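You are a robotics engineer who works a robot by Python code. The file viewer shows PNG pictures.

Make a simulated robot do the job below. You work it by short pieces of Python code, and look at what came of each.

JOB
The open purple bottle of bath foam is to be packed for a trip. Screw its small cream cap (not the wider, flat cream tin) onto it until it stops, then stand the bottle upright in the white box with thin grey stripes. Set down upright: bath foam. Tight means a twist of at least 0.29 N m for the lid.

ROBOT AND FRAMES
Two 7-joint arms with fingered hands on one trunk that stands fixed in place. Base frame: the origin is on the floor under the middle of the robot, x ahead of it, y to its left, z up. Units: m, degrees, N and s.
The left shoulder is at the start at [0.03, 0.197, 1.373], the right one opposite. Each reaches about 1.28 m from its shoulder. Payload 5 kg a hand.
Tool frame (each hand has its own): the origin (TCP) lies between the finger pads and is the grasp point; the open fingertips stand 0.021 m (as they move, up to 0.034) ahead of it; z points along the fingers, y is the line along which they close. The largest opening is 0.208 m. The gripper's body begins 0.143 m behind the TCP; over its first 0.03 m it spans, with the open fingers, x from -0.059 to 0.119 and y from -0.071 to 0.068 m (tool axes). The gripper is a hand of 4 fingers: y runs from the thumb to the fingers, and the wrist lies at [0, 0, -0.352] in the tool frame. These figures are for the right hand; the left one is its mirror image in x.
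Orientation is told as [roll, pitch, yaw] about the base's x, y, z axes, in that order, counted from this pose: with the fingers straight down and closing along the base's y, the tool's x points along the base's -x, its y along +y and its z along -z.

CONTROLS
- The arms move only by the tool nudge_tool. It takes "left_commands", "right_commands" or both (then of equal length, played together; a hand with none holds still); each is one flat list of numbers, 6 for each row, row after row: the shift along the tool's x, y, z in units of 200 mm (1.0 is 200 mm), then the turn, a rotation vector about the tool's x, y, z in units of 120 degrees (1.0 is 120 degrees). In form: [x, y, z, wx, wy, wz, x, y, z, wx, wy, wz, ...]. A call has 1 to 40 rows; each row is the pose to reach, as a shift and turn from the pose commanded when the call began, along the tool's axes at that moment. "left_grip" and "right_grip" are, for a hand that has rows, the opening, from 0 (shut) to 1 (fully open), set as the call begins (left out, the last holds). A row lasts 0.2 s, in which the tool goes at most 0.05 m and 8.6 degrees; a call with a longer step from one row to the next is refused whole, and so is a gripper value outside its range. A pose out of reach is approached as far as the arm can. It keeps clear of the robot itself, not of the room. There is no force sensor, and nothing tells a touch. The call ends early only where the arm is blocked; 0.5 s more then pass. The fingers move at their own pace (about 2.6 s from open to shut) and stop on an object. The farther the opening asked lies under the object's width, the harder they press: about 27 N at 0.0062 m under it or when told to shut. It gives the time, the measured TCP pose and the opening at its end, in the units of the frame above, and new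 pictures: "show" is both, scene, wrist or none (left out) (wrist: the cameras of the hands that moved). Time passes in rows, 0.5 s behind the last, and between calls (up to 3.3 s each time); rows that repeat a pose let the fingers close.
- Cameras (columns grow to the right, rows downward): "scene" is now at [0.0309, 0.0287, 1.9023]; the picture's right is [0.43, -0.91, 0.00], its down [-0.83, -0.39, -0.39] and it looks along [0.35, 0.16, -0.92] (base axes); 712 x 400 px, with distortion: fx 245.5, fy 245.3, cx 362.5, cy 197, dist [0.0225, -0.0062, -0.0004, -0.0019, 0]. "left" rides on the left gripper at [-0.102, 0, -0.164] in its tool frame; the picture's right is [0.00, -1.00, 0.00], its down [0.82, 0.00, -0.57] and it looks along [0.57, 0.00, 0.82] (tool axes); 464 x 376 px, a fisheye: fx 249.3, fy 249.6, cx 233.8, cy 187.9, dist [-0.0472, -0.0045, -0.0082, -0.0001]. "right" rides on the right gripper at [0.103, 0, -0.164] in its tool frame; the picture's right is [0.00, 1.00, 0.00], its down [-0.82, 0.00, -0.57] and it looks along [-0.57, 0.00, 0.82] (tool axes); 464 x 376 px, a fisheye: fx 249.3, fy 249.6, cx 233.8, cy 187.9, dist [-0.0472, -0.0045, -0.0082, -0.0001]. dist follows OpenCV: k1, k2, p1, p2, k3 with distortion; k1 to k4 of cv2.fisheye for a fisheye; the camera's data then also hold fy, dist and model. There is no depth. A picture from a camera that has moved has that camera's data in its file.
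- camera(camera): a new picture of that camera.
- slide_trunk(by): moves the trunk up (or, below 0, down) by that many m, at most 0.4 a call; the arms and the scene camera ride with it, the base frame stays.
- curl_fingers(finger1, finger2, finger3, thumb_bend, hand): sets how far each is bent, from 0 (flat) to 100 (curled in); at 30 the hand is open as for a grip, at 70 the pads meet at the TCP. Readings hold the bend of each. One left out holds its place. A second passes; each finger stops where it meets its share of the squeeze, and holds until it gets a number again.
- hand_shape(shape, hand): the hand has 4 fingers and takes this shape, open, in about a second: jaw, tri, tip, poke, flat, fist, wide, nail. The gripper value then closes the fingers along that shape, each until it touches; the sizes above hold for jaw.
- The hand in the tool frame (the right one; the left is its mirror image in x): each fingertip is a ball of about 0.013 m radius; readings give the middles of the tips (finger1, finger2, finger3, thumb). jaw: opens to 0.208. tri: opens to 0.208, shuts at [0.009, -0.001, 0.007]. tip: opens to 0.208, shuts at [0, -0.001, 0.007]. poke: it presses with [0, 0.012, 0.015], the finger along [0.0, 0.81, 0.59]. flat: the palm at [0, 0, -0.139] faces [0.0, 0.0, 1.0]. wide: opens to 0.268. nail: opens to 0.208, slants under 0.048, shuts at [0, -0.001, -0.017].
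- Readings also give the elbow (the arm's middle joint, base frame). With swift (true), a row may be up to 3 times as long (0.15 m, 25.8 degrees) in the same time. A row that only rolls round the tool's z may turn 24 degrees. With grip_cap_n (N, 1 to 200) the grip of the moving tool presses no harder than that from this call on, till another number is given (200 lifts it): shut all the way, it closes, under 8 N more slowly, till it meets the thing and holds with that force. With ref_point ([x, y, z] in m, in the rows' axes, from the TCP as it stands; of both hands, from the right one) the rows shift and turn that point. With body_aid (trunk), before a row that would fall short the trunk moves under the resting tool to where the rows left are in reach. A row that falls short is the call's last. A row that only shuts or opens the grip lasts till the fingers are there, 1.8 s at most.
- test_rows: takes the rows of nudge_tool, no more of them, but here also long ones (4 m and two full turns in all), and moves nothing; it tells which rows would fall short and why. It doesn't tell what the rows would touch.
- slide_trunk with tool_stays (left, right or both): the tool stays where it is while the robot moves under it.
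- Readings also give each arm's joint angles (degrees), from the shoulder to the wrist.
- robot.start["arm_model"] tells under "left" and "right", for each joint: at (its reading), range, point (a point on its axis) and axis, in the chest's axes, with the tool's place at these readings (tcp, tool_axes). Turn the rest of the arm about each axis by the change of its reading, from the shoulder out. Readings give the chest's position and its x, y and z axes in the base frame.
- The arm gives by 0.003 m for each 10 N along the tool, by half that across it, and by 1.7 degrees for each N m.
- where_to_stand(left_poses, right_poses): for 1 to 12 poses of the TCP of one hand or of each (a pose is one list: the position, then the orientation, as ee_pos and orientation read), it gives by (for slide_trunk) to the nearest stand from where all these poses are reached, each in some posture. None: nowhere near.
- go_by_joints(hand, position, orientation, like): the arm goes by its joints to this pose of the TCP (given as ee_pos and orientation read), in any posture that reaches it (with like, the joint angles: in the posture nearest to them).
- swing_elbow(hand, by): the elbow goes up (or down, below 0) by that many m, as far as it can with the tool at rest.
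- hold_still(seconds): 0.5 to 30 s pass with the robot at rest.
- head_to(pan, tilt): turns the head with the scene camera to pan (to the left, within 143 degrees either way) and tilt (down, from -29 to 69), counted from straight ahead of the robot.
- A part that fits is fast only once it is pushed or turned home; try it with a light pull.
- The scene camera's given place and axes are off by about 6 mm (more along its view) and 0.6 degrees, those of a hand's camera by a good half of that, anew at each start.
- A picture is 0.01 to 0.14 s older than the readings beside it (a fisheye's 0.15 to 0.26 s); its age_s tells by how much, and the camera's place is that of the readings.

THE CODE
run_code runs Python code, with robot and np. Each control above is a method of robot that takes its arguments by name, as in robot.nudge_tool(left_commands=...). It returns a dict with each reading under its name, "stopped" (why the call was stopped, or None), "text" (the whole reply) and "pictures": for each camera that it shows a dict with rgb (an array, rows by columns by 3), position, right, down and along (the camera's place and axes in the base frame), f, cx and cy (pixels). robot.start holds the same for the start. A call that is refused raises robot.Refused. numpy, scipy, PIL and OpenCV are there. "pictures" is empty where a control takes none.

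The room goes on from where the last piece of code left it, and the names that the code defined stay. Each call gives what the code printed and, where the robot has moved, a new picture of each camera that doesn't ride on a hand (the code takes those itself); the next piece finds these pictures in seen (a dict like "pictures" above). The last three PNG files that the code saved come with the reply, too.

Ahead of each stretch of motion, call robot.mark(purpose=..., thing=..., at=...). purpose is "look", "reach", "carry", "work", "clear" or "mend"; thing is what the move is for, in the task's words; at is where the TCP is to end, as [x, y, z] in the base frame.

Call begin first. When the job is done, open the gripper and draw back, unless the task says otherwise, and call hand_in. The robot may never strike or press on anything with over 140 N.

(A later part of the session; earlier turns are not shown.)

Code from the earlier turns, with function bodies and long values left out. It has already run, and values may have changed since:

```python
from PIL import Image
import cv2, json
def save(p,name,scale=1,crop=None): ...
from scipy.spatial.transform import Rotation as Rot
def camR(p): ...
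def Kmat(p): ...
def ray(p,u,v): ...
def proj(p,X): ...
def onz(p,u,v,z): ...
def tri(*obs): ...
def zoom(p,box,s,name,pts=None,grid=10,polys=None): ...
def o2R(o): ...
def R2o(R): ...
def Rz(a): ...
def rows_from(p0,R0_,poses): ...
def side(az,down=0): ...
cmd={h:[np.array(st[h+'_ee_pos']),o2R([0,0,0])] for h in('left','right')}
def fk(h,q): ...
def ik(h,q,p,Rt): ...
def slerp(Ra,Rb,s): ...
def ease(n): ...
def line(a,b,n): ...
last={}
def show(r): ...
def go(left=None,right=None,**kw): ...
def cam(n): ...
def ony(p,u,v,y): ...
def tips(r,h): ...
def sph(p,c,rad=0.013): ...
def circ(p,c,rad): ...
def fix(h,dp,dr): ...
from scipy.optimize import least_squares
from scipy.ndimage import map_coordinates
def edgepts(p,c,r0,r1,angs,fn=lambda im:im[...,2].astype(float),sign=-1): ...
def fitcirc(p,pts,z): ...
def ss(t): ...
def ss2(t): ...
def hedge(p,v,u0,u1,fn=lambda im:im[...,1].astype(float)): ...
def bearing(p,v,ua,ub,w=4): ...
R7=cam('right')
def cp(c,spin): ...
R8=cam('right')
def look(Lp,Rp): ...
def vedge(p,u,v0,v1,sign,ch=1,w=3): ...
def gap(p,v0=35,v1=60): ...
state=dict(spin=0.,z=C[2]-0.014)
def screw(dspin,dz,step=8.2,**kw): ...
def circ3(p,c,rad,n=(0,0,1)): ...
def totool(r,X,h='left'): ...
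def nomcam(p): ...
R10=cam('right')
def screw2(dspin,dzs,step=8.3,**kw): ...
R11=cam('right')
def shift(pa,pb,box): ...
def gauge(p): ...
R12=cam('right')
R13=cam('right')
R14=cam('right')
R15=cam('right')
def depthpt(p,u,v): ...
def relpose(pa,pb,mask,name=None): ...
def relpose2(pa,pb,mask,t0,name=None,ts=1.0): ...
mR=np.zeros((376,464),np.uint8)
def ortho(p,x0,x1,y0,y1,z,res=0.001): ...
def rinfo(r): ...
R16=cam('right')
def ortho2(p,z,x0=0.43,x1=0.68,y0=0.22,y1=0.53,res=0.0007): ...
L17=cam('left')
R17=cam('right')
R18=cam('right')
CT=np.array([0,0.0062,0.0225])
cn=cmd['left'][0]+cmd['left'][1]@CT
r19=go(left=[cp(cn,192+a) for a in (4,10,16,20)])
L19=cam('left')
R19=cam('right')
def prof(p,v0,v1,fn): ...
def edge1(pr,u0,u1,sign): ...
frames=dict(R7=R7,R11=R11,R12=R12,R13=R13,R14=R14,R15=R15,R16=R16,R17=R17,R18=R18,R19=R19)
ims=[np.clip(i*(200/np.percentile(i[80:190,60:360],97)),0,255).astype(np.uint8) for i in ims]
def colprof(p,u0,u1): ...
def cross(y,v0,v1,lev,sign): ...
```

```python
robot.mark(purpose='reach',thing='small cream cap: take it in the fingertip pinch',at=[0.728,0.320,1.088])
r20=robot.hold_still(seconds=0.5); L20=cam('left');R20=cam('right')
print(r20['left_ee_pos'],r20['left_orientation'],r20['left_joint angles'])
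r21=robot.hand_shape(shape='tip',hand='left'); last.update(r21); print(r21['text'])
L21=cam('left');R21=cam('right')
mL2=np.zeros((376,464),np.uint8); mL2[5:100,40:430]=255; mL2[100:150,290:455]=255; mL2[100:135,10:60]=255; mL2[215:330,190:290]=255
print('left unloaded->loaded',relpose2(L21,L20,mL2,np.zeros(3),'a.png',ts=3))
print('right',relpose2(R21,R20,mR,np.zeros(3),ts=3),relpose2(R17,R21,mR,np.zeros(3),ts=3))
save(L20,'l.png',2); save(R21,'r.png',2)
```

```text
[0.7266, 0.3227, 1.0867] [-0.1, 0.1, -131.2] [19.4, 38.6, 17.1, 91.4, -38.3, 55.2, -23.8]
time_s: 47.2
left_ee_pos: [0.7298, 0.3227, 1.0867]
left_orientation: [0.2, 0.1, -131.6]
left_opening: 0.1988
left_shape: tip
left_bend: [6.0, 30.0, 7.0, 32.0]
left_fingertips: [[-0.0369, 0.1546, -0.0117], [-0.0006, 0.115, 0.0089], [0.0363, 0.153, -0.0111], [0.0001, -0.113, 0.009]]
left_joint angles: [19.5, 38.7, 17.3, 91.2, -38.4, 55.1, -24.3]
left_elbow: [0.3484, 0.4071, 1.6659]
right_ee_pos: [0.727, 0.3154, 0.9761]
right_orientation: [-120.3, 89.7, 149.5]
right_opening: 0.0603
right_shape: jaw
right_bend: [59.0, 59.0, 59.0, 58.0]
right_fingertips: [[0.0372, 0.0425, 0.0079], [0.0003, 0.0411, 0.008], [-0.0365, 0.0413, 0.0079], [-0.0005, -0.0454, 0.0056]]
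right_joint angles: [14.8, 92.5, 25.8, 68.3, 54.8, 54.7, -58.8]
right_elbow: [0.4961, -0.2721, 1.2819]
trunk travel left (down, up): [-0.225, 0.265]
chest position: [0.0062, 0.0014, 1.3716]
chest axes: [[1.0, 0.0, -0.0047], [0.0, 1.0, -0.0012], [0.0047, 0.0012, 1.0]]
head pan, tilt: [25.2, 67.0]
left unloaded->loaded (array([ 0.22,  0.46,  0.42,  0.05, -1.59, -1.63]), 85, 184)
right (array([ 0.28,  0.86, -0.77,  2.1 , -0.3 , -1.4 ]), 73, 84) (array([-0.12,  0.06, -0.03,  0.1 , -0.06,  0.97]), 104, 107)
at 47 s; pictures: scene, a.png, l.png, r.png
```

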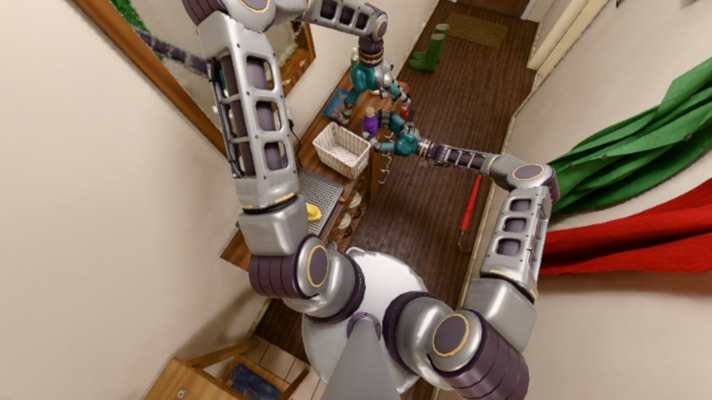

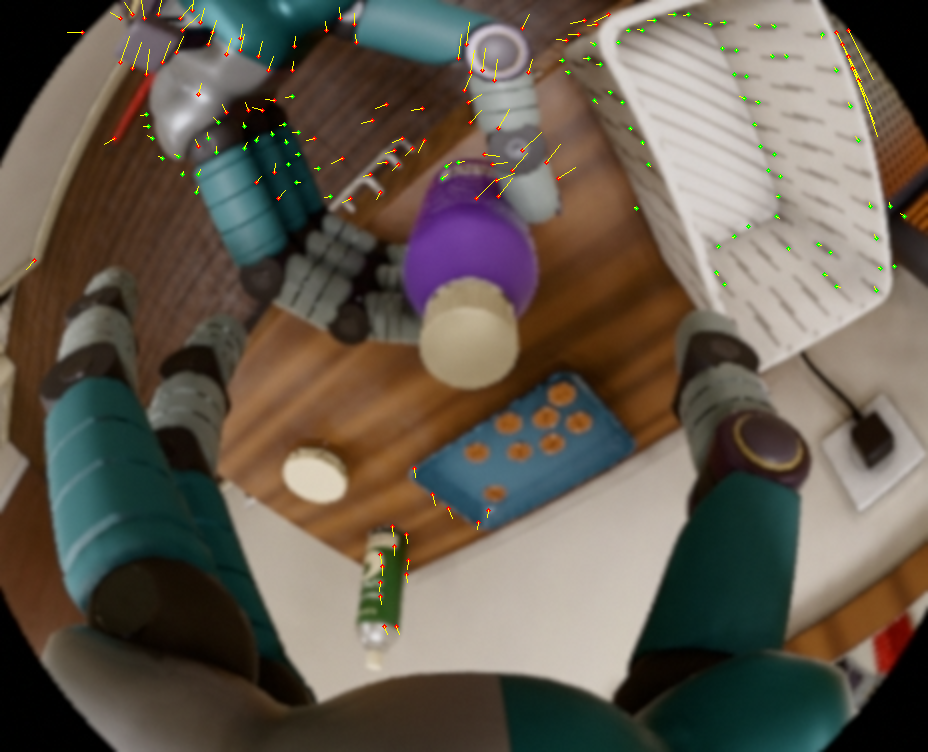

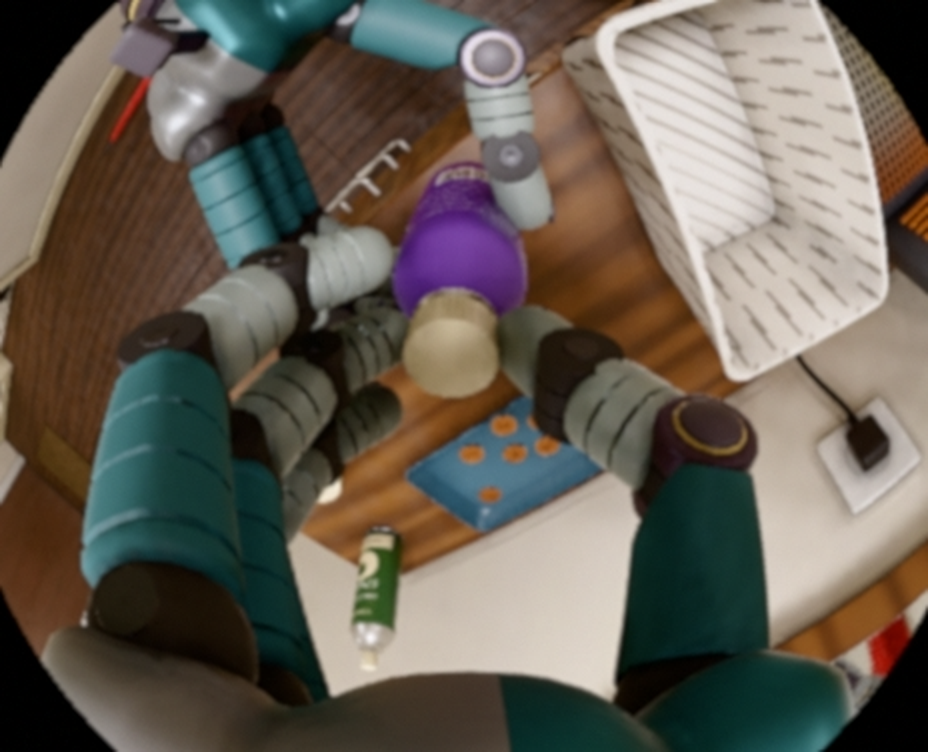

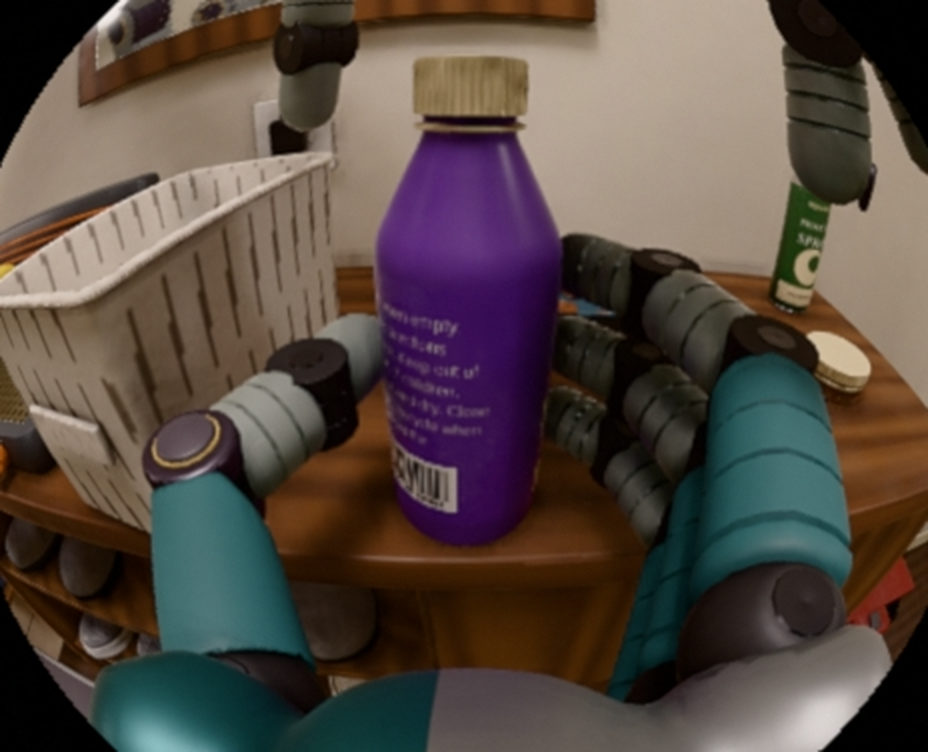

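```python
p0=[cmd['left'][0].copy(),cmd['left'][1].copy()]; print(p0[0])
p1=[np.array([0.7273,0.3197,1.0885]),o2R([0,0,-80])]
r22=go(left=line(p0,p1,8)+[p1],left_grip=0.25); rinfo(r22)
L22=cam('left');R22=cam('right'); look(L22,R22)
```

```text
[0.7294 0.322  1.088 ]
left pos [0.7251, 0.3201, 1.0869] err mm [-2.2  0.4 -1.6] rot err [ 0.13 -0.18  0.1 ] ori [0.2, 0.1, -79.9] open 0.0764 
   q [11.9, 37.5, 6.5, 91.8, -31.0, 52.2, 22.7] elbow [0.3516, 0.3771, 1.685] 
   bend [2.0, 59.0, 0.0, 52.0] [[-0.0376, 0.1581, -0.0136], [-0.0006, 0.0408, 0.0075], [0.0369, 0.1633, -0.0185], [0.0009, -0.0638, 0.0061]]
stopped None t 49.6
right [0.727, 0.3155, 0.9761] [ 0.  0. -0.] 0.0603 [[0.0372, 0.0425, 0.0079], [0.0003, 0.0411, 0.008], [-0.0365, 0.0413, 0.0079], [-0.0005, -0.0454, 0.0056]]
at 50 s; pictures: scene, b.png, a.png
```

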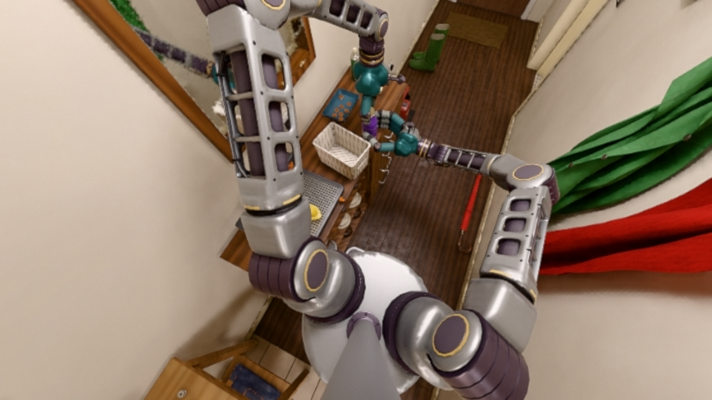

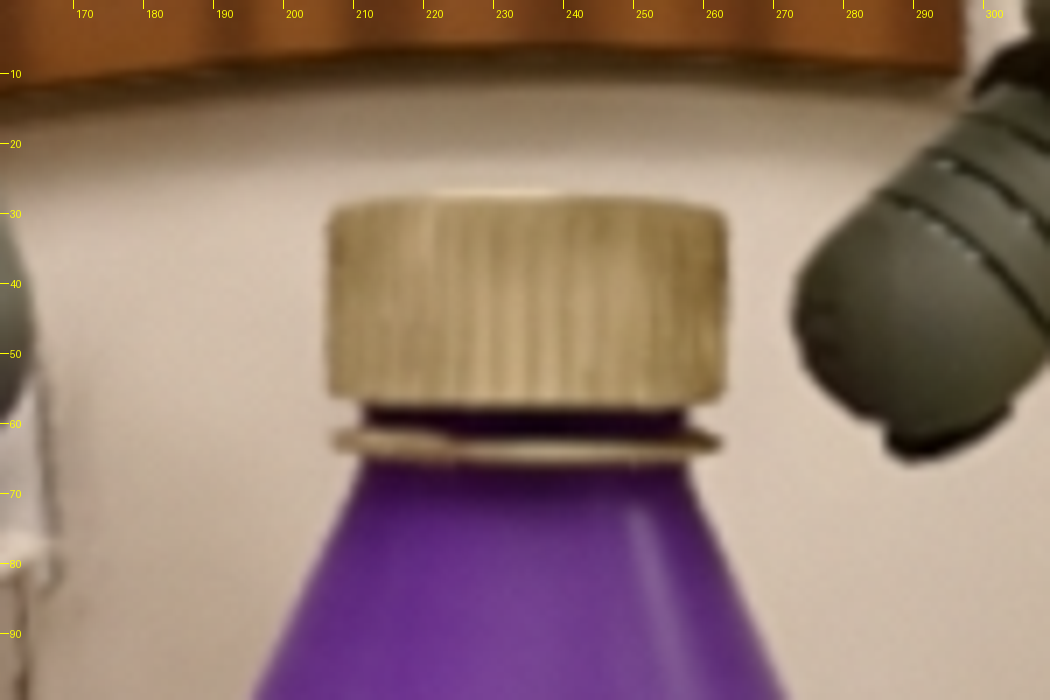

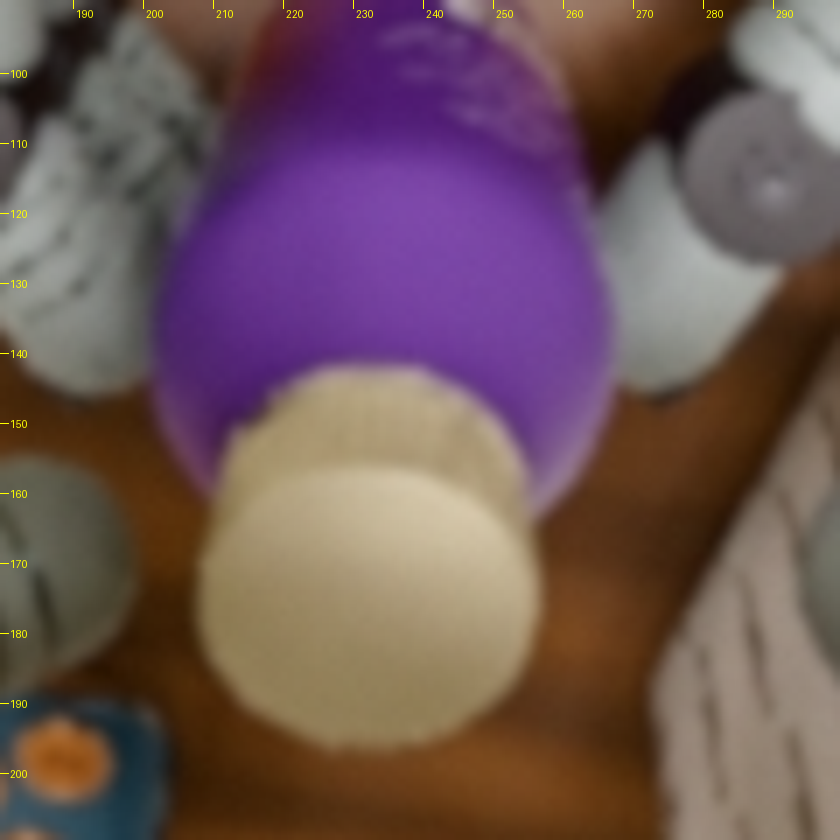

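```python
p1=[np.array([0.7285,0.3199,1.0885]),o2R([0,0,-80])]
r23=go(left=[p1]*6,left_grip=0.0); rinfo(r23)
L23=cam('left');R23=cam('right'); look(L23,R23); print(relpose2(R22,R23,mR,np.zeros(3),ts=3))
```

```text
left pos [0.7274, 0.3198, 1.0864] err mm [-1.1 -0.1 -2.1] rot err [ 0.13 -0.18 -0.  ] ori [0.2, 0.1, -80.0] open 0.0333 
   q [11.9, 37.6, 6.5, 91.6, -31.0, 52.3, 22.7] elbow [0.3499, 0.375, 1.6822] 
   bend [16.0, 64.0, 19.0, 64.0] [[-0.0371, 0.1399, -0.001], [-0.0001, 0.0286, 0.0079], [0.0374, 0.1342, 0.0015], [0.0004, -0.0294, 0.0045]]
stopped None t 52.5
right [0.7263, 0.3147, 0.9781] [ 0.14  0.15 -0.1 ] 0.0603 [[0.0372, 0.0425, 0.0079], [0.0003, 0.0411, 0.008], [-0.0365, 0.0413, 0.0079], [-0.0005, -0.0454, 0.0056]]
(array([ 0.15,  0.09, -0.07,  0.01, -0.41, -0.09]), 98, 99)
at 53 s; pictures: scene, b.png, a.png
```

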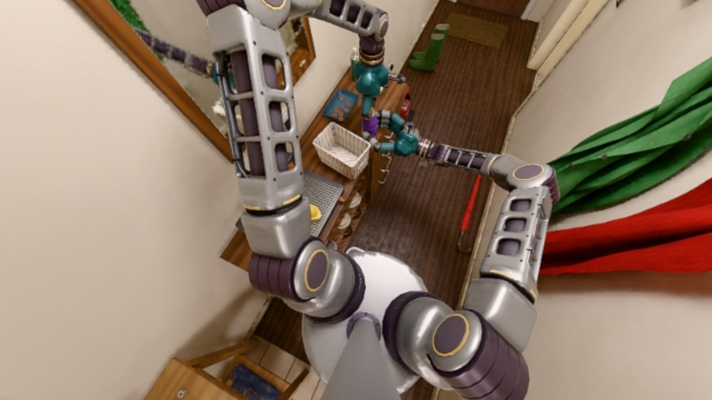

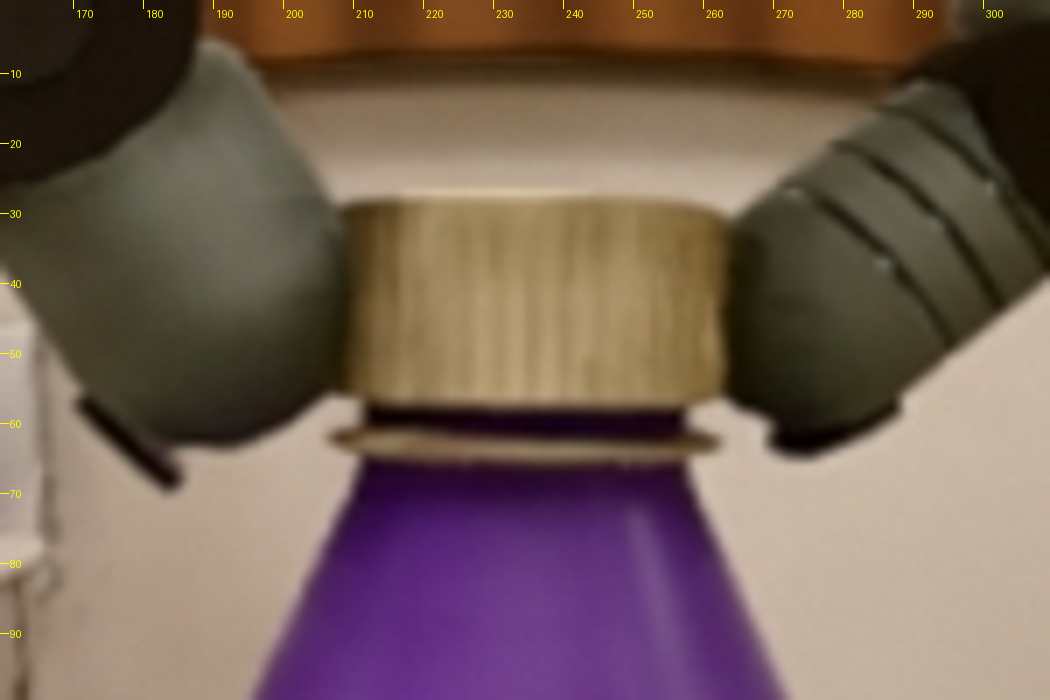

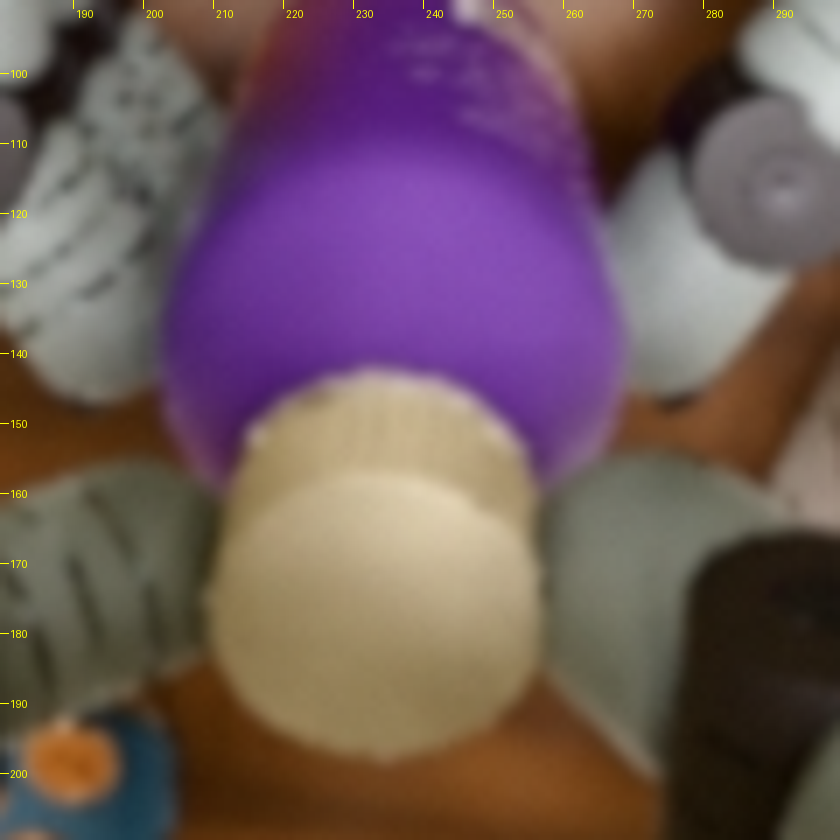

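```python
robot.mark(purpose='work',thing='small cream cap: twist it tight',at=[0.7285,0.32,1.088])
CT=np.array([0,0.0005,0.0225])
cn=cmd['left'][0]+cmd['left'][1]@CT; state['spin']=160
r24=go(left=[cp(cn,160+a) for a in (4,10,16,22,26,26)]); state['spin']+=26; rinfo(r24)
L24=cam('left');R24=cam('right'); look(L24,R24); print(gauge(R23),gauge(R24),relpose2(R22,R24,mR,np.zeros(3),ts=3)); save(R24,'r.png',2)
```

```text
left pos [0.7267, 0.3197, 1.0885] err mm [-1.8 -0.4  0. ] rot err [ 0.1  -0.03  0.6 ] ori [0.0, 0.1, -105.4] open 0.0327 
   q [15.3, 38.0, 11.5, 91.5, -34.4, 53.7, -0.3] elbow [0.3487, 0.3897, 1.674] 
   bend [25.0, 65.0, 26.0, 64.0] [[-0.0384, 0.124, 0.0058], [-0.0002, 0.0274, 0.0073], [0.0373, 0.124, 0.0059], [-0.0005, -0.0313, 0.0058]]
stopped None t 53.9
right [0.7287, 0.3155, 0.9768] [-0.13  0.48 -0.9 ] 0.0593 [[0.0371, 0.041, 0.0079], [0.0, 0.0404, 0.0075], [-0.0365, 0.0413, 0.0079], [-0.0005, -0.0454, 0.0056]]
{'socket': (-1.07, 0.44, 0.98), 'spray': (-0.79, 0.05, 0.92), 'barcode': (-3.92, -2.13, 0.95)} {'socket': (-3.89, 0.8, 0.99), 'spray': (-2.82, -1.76, 0.78), 'barcode': (-6.57, -2.58, 0.9)} (array([-0.11,  0.45, -0.77, -0.38,  1.05,  0.96]), 77, 96)
at 54 s; pictures: scene, b.png, a.png, r.png
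```

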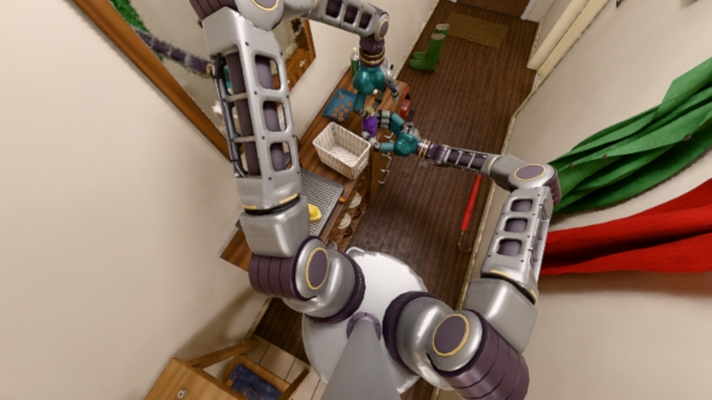

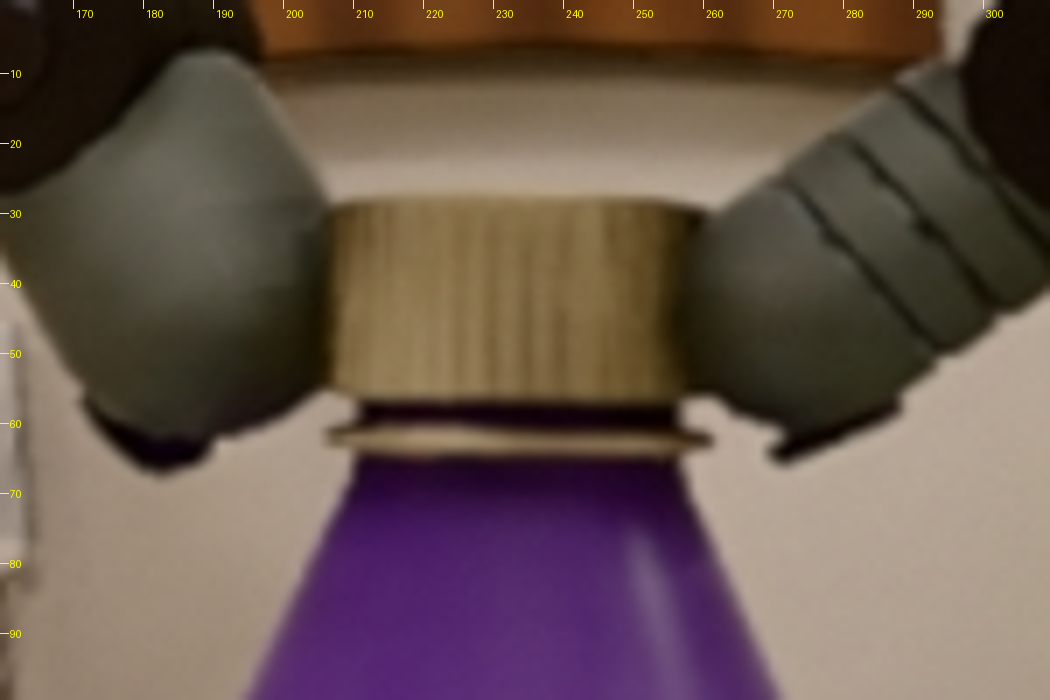

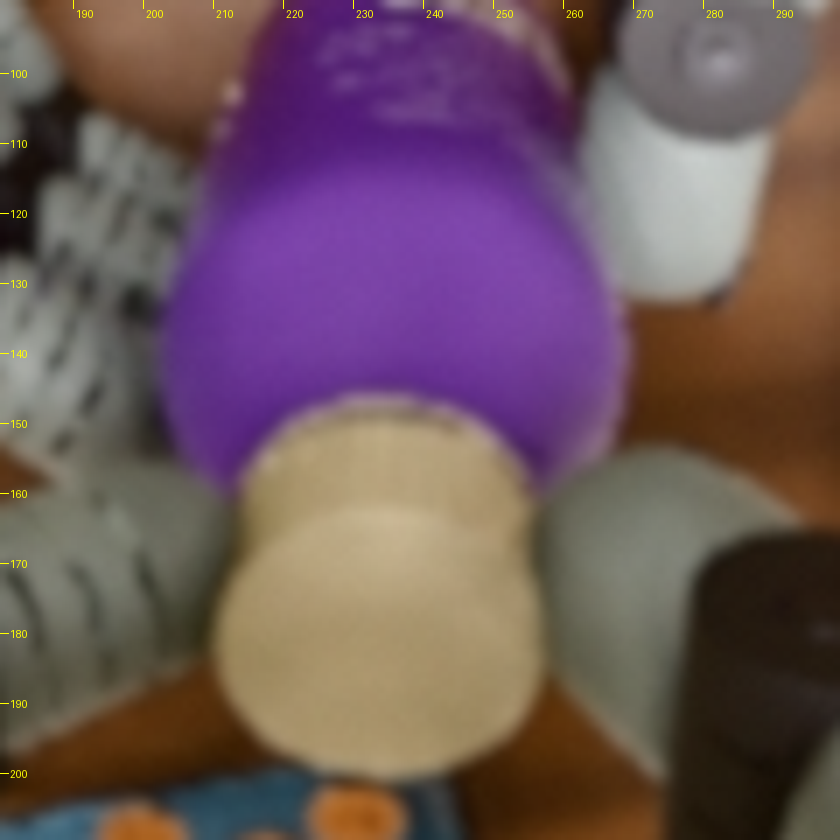

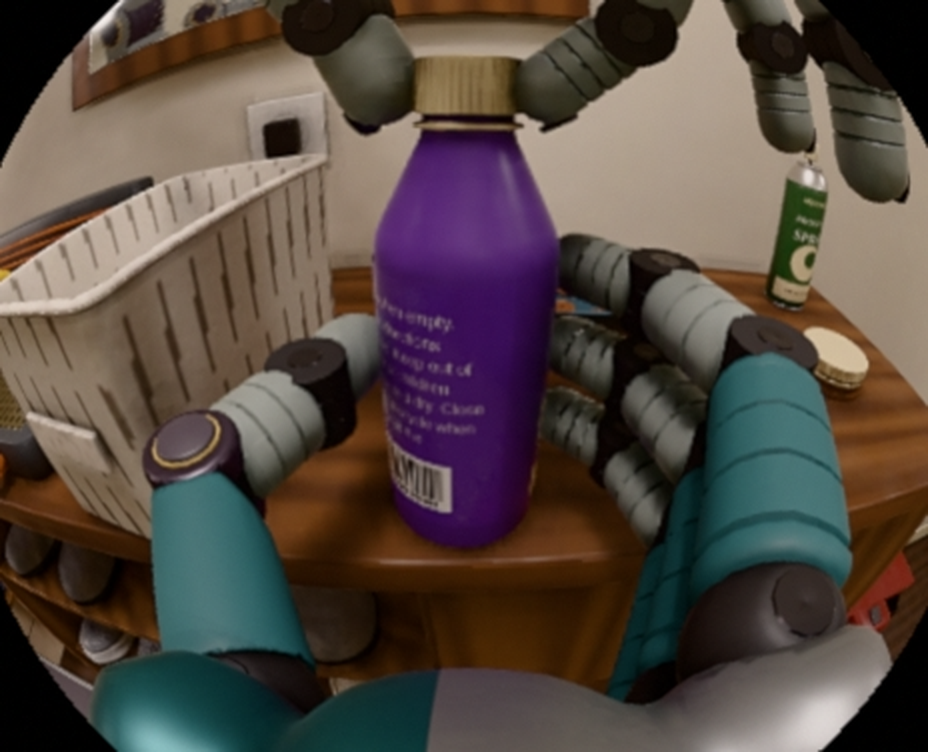

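```python
def rays_all(p):
    U,V=np.meshgrid(np.arange(464),np.arange(376)); pt=np.c_[U.ravel(),V.ravel()].astype(float)
    x=(pt[:,0]-p['cx'])/p['f'];y=(pt[:,1]-p['cy'])/p['fy']; td=np.hypot(x,y); th=td.copy();k=p['dist']
    for _ in range(12): th=td/(1+k[0]*th**2+k[1]*th**4+k[2]*th**6+k[3]*th**8)
    d=np.c_[np.sin(th)*x/td,np.sin(th)*y/td,np.cos(th)]; return d@camR(p).T
def model_pts(p):
    d=rays_all(p);o=p['position']; T=np.full(len(d),9.); lab=np.zeros(len(d),int)
    def upd(t,ok,l):
        ok=ok&(t>0)&(t<T); T[ok]=t[ok]; lab[ok]=l
    t=(0.889-o[2])/d[:,2];X=o+t[:,None]*d; upd(t,(X[:,1]>0.275)&(X[:,1]<0.63)&(X[:,0]>-0.04)&(X[:,0]<1.155),1)
    upd((0.63-o[1])/d[:,1],t==t,2);upd((-0.59-o[1])/d[:,1],t==t,3);upd((0-o[2])/d[:,2],t==t,4)
    t=(0.277-o[1])/d[:,1];X=o+t[:,None]*d; upd(t,(X[:,2]>0)&(X[:,2]<0.889)&(X[:,0]>-0.04)&(X[:,0]<1.155),5)
    return o+T[:,None]*d
def prep(rgb):
    g=cv2.cvtColor(rgb,cv2.COLOR_RGB2GRAY).astype(np.float32); g=np.log(g+10); g=cv2.GaussianBlur(g,(0,0),0.8)-cv2.GaussianBlur(g,(0,0),5)
    return np.clip(128+g*300,0,255).astype(np.uint8)
def twoview(pa,pb,name=None,mask=None):
    X=model_pts(pa); uv=proj(pb,X).reshape(376,464,2).astype(np.float32)
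    wb=cv2.remap(pb['rgb'],uv[...,0],uv[...,1],cv2.INTER_CUBIC)
    a,b=prep(pa['rgb']),prep(wb)
    m=cv2.erode(((wb.max(2)>12)&(pa['rgb'].max(2)>12)).astype(np.uint8)*255,np.ones((9,9)))
    if mask is not None: m=m&mask
    f=cv2.goodFeaturesToTrack(a,600,0.02,5,mask=m)
    g,s,e=cv2.calcOpticalFlowPyrLK(a,b,f,None,winSize=(15,15),maxLevel=1)
    f2,s2,_=cv2.calcOpticalFlowPyrLK(b,a,g,None,winSize=(15,15),maxLevel=1)
    ok=(s[:,0]==1)&(np.linalg.norm(f2-f,axis=2)[:,0]<0.2)&(e[:,0]<14); f=f[ok,0];g=g[ok,0]
    gb=np.c_[map_coordinates(uv[...,0],[g[:,1],g[:,0]],order=1),map_coordinates(uv[...,1],[g[:,1],g[:,0]],order=1)]
    if name: Image.fromarray(np.hstack([cv2.resize(pa['rgb'],None,fx=2,fy=2),cv2.resize(wb,None,fx=2,fy=2)])).save(name)
    return f,gb
def fitrel(pa,pb,f,gb,name=None):
    X0=np.array([depthpt(pa,*x) for x in f]); o=pa['position']
    def res(x,full=False):
        q=dict(pb); Rr=Rot.from_rotvec(x[:3],degrees=True).as_matrix()
        for k in('right','down','along'): q[k]=Rr@pb[k]
        q['position']=pb['position']+x[3:]/1000
        r0=proj(q,X0)-gb; J=(proj(q,o+(X0-o)/1.02)-proj(q,X0))/0.02
        sg=0.15/0.3; a=-(J*r0).sum(1)/((J*J).sum(1)+1/sg**2)
        r=np.c_[r0+J*a[:,None],a/sg]
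        return r if full else np.r_[r.ravel(),x[3:]/2*0.3]
    s=least_squares(res,np.zeros(6),loss='soft_l1',f_scale=0.3); s=least_squares(res,s.x,loss='cauchy',f_scale=0.25)
    inl=np.linalg.norm(res(s.x,True),axis=1)<0.5
    Rrel=Rot.from_rotvec(s.x[:3],degrees=True).as_matrix()@camR(pb)@camR(pa).T
    if name:
        im=cv2.resize(pa['rgb'],None,fx=2,fy=2)
        for x,i in zip(f,inl): cv2.circle(im,(int(2*x[0]),int(2*x[1])),3,(0,255,0) if i else (255,0,0),-1)
        Image.fromarray(im).save(name)
    return Rot.from_matrix(Rrel).as_rotvec(degrees=True).round(2),s.x.round(2),int(inl.sum()),len(inl)
m=np.full((376,464),255,np.uint8)
cv2.fillPoly(m,[np.array([(0,376),(20,180),(90,130),(200,135),(200,70),(120,70),(110,0),(330,0),(320,110),(275,150),(400,190),(410,330),(464,376)])],0)
m[205:330,190:290]=255
f,gb=twoview(L24,L22,'a.png',m); print(fitrel(L24,L22,f,gb,'b.png'))
f,gb=twoview(L24,L23,None,m); print(fitrel(L24,L23,f,gb))
f,gb=twoview(L24,L17,None,m); print('vs L17 (cmd -6)',fitrel(L24,L17,f,gb))
f,gb=twoview(L24,L21,None,m); print('vs L21 (cmd -26)',fitrel(L24,L21,f,gb))
f,gb=twoview(L24,L20,None,m); print('vs L20 (cmd -26)',fitrel(L24,L20,f,gb))
```

```text
(array([-0.02,  0.1 , 23.58]), array([-0.08,  0.33, -1.78,  0.03,  0.28,  1.97]), 29, 35)
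(array([-0.07,  0.04, 23.56]), array([-0.02,  0.29, -1.84, -0.12, -0.18,  0.41]), 32, 40)
vs L17 (cmd -6) (array([ 0.06, -0.14, -8.23]), array([ -0.01,  -0.07,  -1.85, -10.16,   1.15,   0.36]), 130, 213)
vs L21 (cmd -26) (array([ -0.26,  -0.68, -28.03]), array([-0.47, -0.26, -1.71, -9.65,  5.65,  0.5 ]), 51, 64)
vs L20 (cmd -26) (array([ -0.23,  -0.33, -27.55]), array([ -0.34,  -0.2 ,  -1.83, -10.1 ,   6.52,  -0.56]), 44, 50)
at 54 s; pictures: a.png, b.png
```

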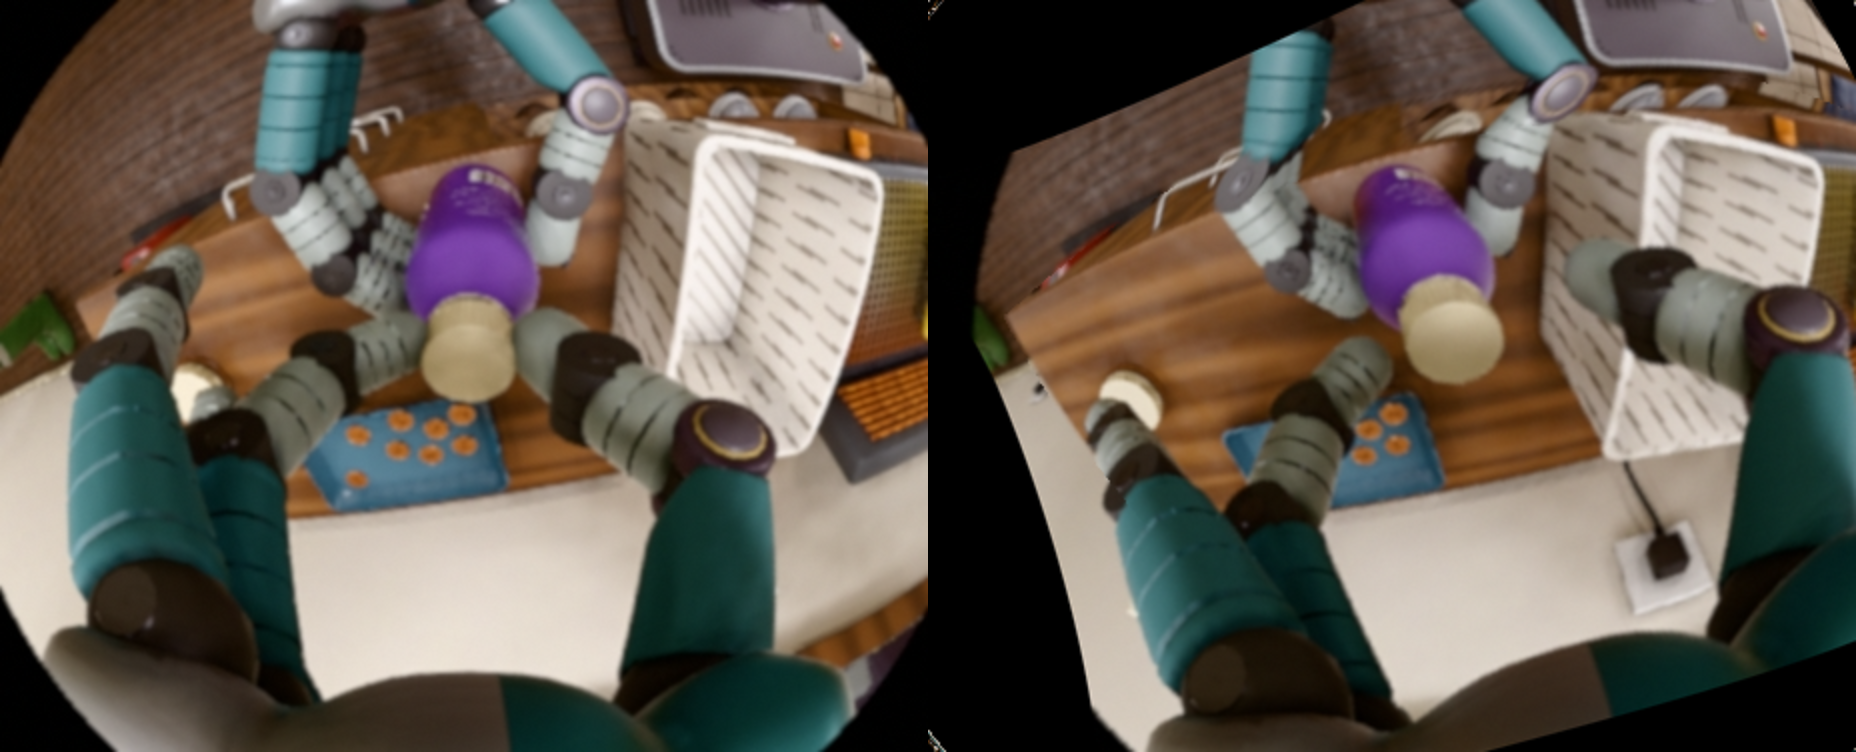

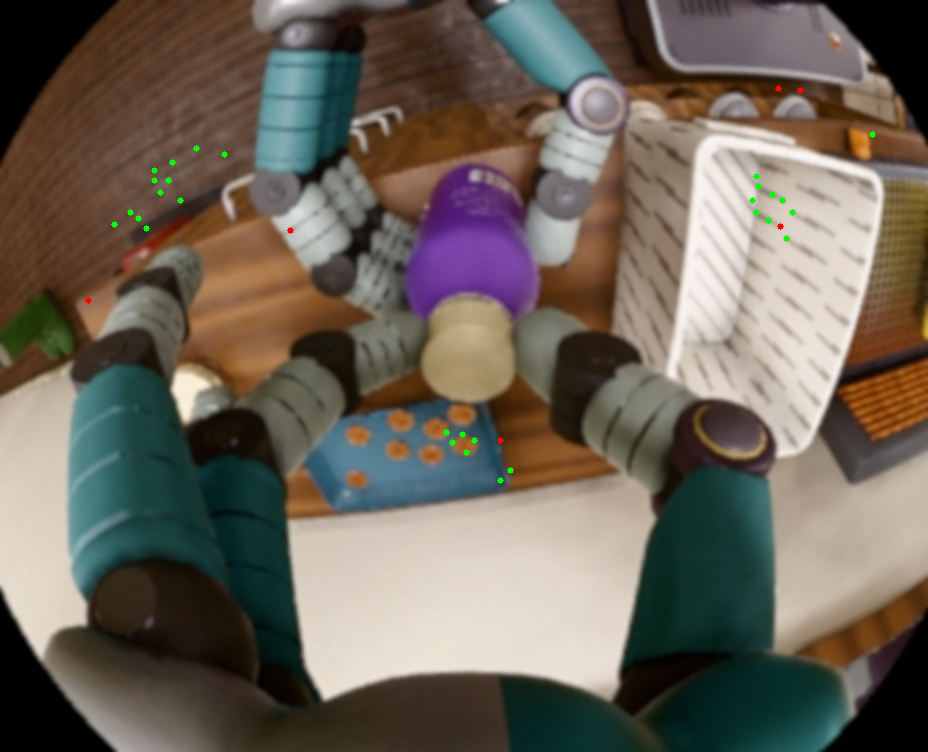

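```python
r25=robot.hold_still(seconds=0.5); last.update(r25); L25=cam('left');R25=cam('right')
print(r25['text'])
for nm,p in (('L22 cmd 26',L22),('L23 cmd 26',L23),('L17 cmd -6',L17),('L21 cmd -26',L21),('L20 cmd -26',L20),('L24',L24)):
    f,gb=twoview(L25,p,None,m); print(nm,fitrel(L25,p,f,gb))
print(gauge(R25),relpose2(R22,R25,mR,np.zeros(3),ts=3)); look(L25,R25)
```

```text
time_s: 54.4
left_ee_pos: [0.7269, 0.3201, 1.0883]
left_orientation: [0.0, 0.1, -105.2]
left_opening: 0.0327
left_shape: tip
left_bend: [25.0, 65.0, 26.0, 64.0]
left_fingertips: [[-0.0384, 0.124, 0.0058], [-0.0002, 0.0274, 0.0073], [0.0373, 0.124, 0.0059], [-0.0005, -0.0313, 0.0058]]
left_joint angles: [15.3, 38.0, 11.5, 91.4, -34.4, 53.7, -0.1]
left_elbow: [0.3469, 0.392, 1.6735]
right_ee_pos: [0.7286, 0.3154, 0.9766]
right_orientation: [-70.1, 89.5, -160.8]
right_opening: 0.06
right_shape: jaw
right_bend: [59.0, 59.0, 59.0, 58.0]
right_fingertips: [[0.0371, 0.041, 0.0079], [-0.0004, 0.0422, 0.0073], [-0.0367, 0.0412, 0.0068], [-0.0005, -0.0454, 0.0056]]
right_joint angles: [15.1, 92.2, 26.1, 69.3, 55.4, 53.5, -59.3]
right_elbow: [0.4972, -0.2805, 1.2829]
trunk travel left (down, up): [-0.225, 0.265]
chest position: [0.0064, 0.0015, 1.3716]
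chest axes: [[1.0, 0.0, -0.0048], [0.0, 1.0, -0.0012], [0.0048, 0.0012, 1.0]]
head pan, tilt: [25.2, 67.0]
L22 cmd 26 (array([ 0.12,  0.22, 25.15]), array([-0.08,  0.33, -0.05, 11.76,  1.06,  2.42]), 42, 66)
L23 cmd 26 (array([ 0.08,  0.19, 25.12]), array([-0.02,  0.33, -0.11,  9.97,  0.51,  0.44]), 47, 68)
L17 cmd -6 (array([ 0.15, -0.04, -6.6 ]), array([-0.08, -0.04, -0.06, -3.6 ,  0.32,  2.12]), 142, 228)
L21 cmd -26 (array([ -0.03,  -0.6 , -26.51]), array([-0.41, -0.24, -0.04, -5.92,  3.32,  1.3 ]), 58, 70)
L20 cmd -26 (array([  0.01,  -1.  , -27.08]), array([ -0.44,  -0.9 ,  -1.2 , -15.49,   2.78,   2.76]), 46, 53)
L24 (array([0.1 , 0.14, 1.64]), array([-0.06,  0.05,  1.8 ,  6.53, -0.12,  1.61]), 236, 333)
{'socket': (-3.67, 0.52, 0.99), 'spray': (-2.65, -1.99, 0.77), 'barcode': (-6.47, -2.44, 0.9)} (array([-0.18,  0.48, -0.7 , -0.26,  0.85,  1.09]), 70, 97)
at 54 s; pictures: scene, b.png, a.png
```

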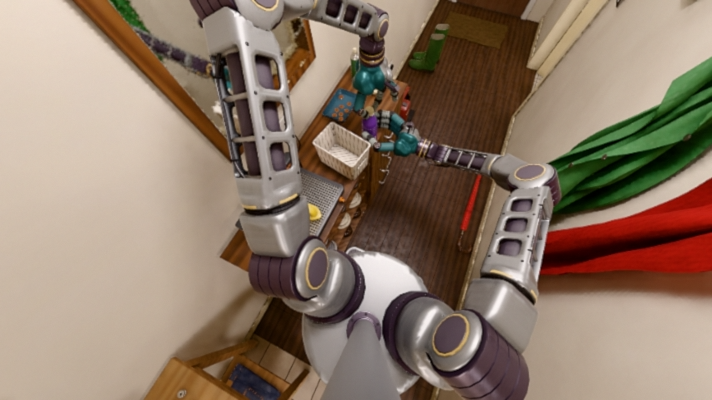

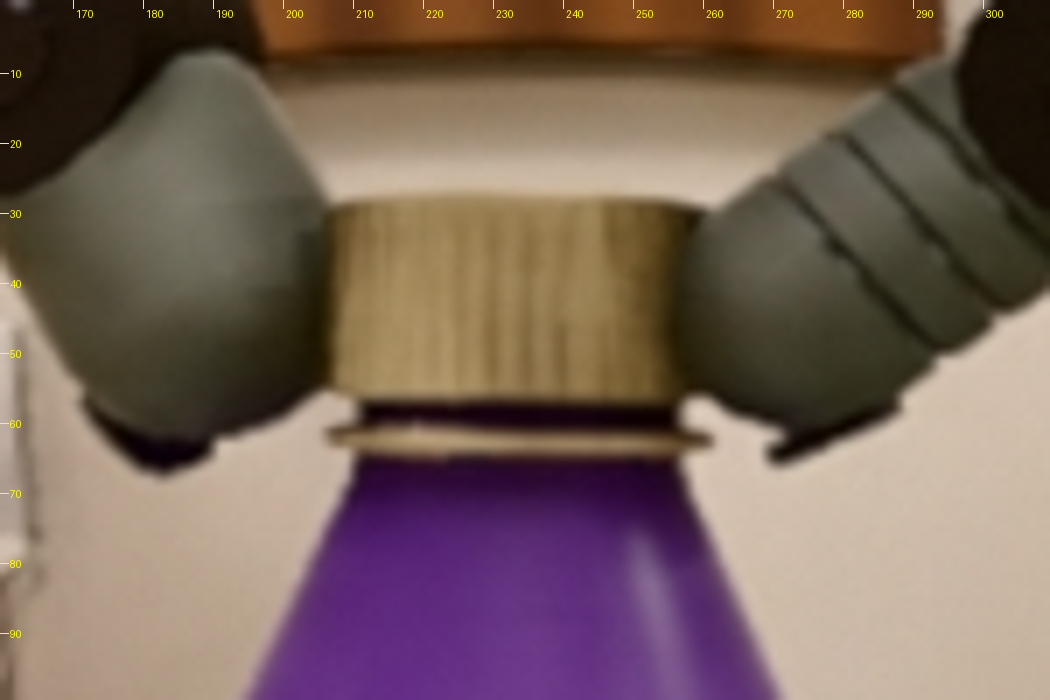

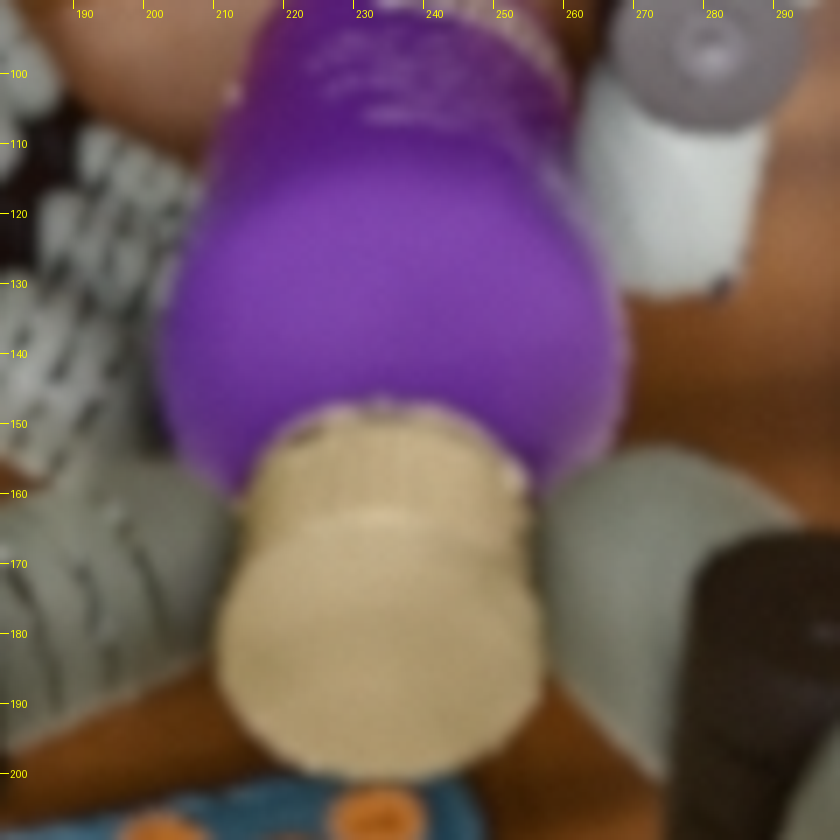

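```python
robot.mark(purpose='carry',thing='capped purple bottle to the white striped box (right hand lets go)',at=[0.557,0.382,1.094])
a=[cmd['left'][0].copy(),cmd['left'][1].copy()]; b=[cmd['right'][0].copy(),cmd['right'][1].copy()]
N=10;PL=[];PR=[]
for i in range(1,N+1):
    PL.append((a[0]+[0,0,0.03*ss((i-4)/6)+0.0001*i],a[1]))
    PR.append((b[0]+np.array([0,-0.125,0.0])*ss((i-3)/7),b[1]))
r26=go(left=PL,right=PR,right_grip=0.52)
L26=cam('left');R26=cam('right'); zoom(L26,(180,90,300,210),7,'a.png'); save(R26,'r.png',2)
```

```text
left pos [0.7265, 0.32, 1.1184] err mm [-2.  -0.1 -1.1] rot err [0.22 0.04 0.2 ] ori [-0.1, 0.2, -105.8] open 0.0321 
   q [15.8, 36.0, 13.4, 90.8, -34.1, 56.8, -1.2] elbow [0.3357, 0.3953, 1.6865] 
   bend [25.0, 65.0, 25.0, 64.0] [[-0.037, 0.1251, 0.0055], [-0.0001, 0.0269, 0.0076], [0.0373, 0.124, 0.0059], [0.0006, -0.0303, 0.0048]]
right pos [0.7269, 0.1896, 0.9755] err mm [ 1.2  0.1 -0.5] rot err [ 0.1   0.17 -0.  ] ori [-120.0, 89.8, 150.0] open 0.1075 
   q [22.8, 87.0, 22.6, 72.0, 50.7, 61.2, -57.9] elbow [0.4781, -0.3507, 1.2978] 
   bend [49.0, 49.0, 49.0, 49.0] [[0.0374, 0.0669, 0.0078], [-0.0003, 0.0663, 0.0082], [-0.0368, 0.0672, 0.0091], [0.0007, -0.069, 0.0064]]
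stopped None t 58.8
at 59 s; pictures: scene, a.png, r.png
```

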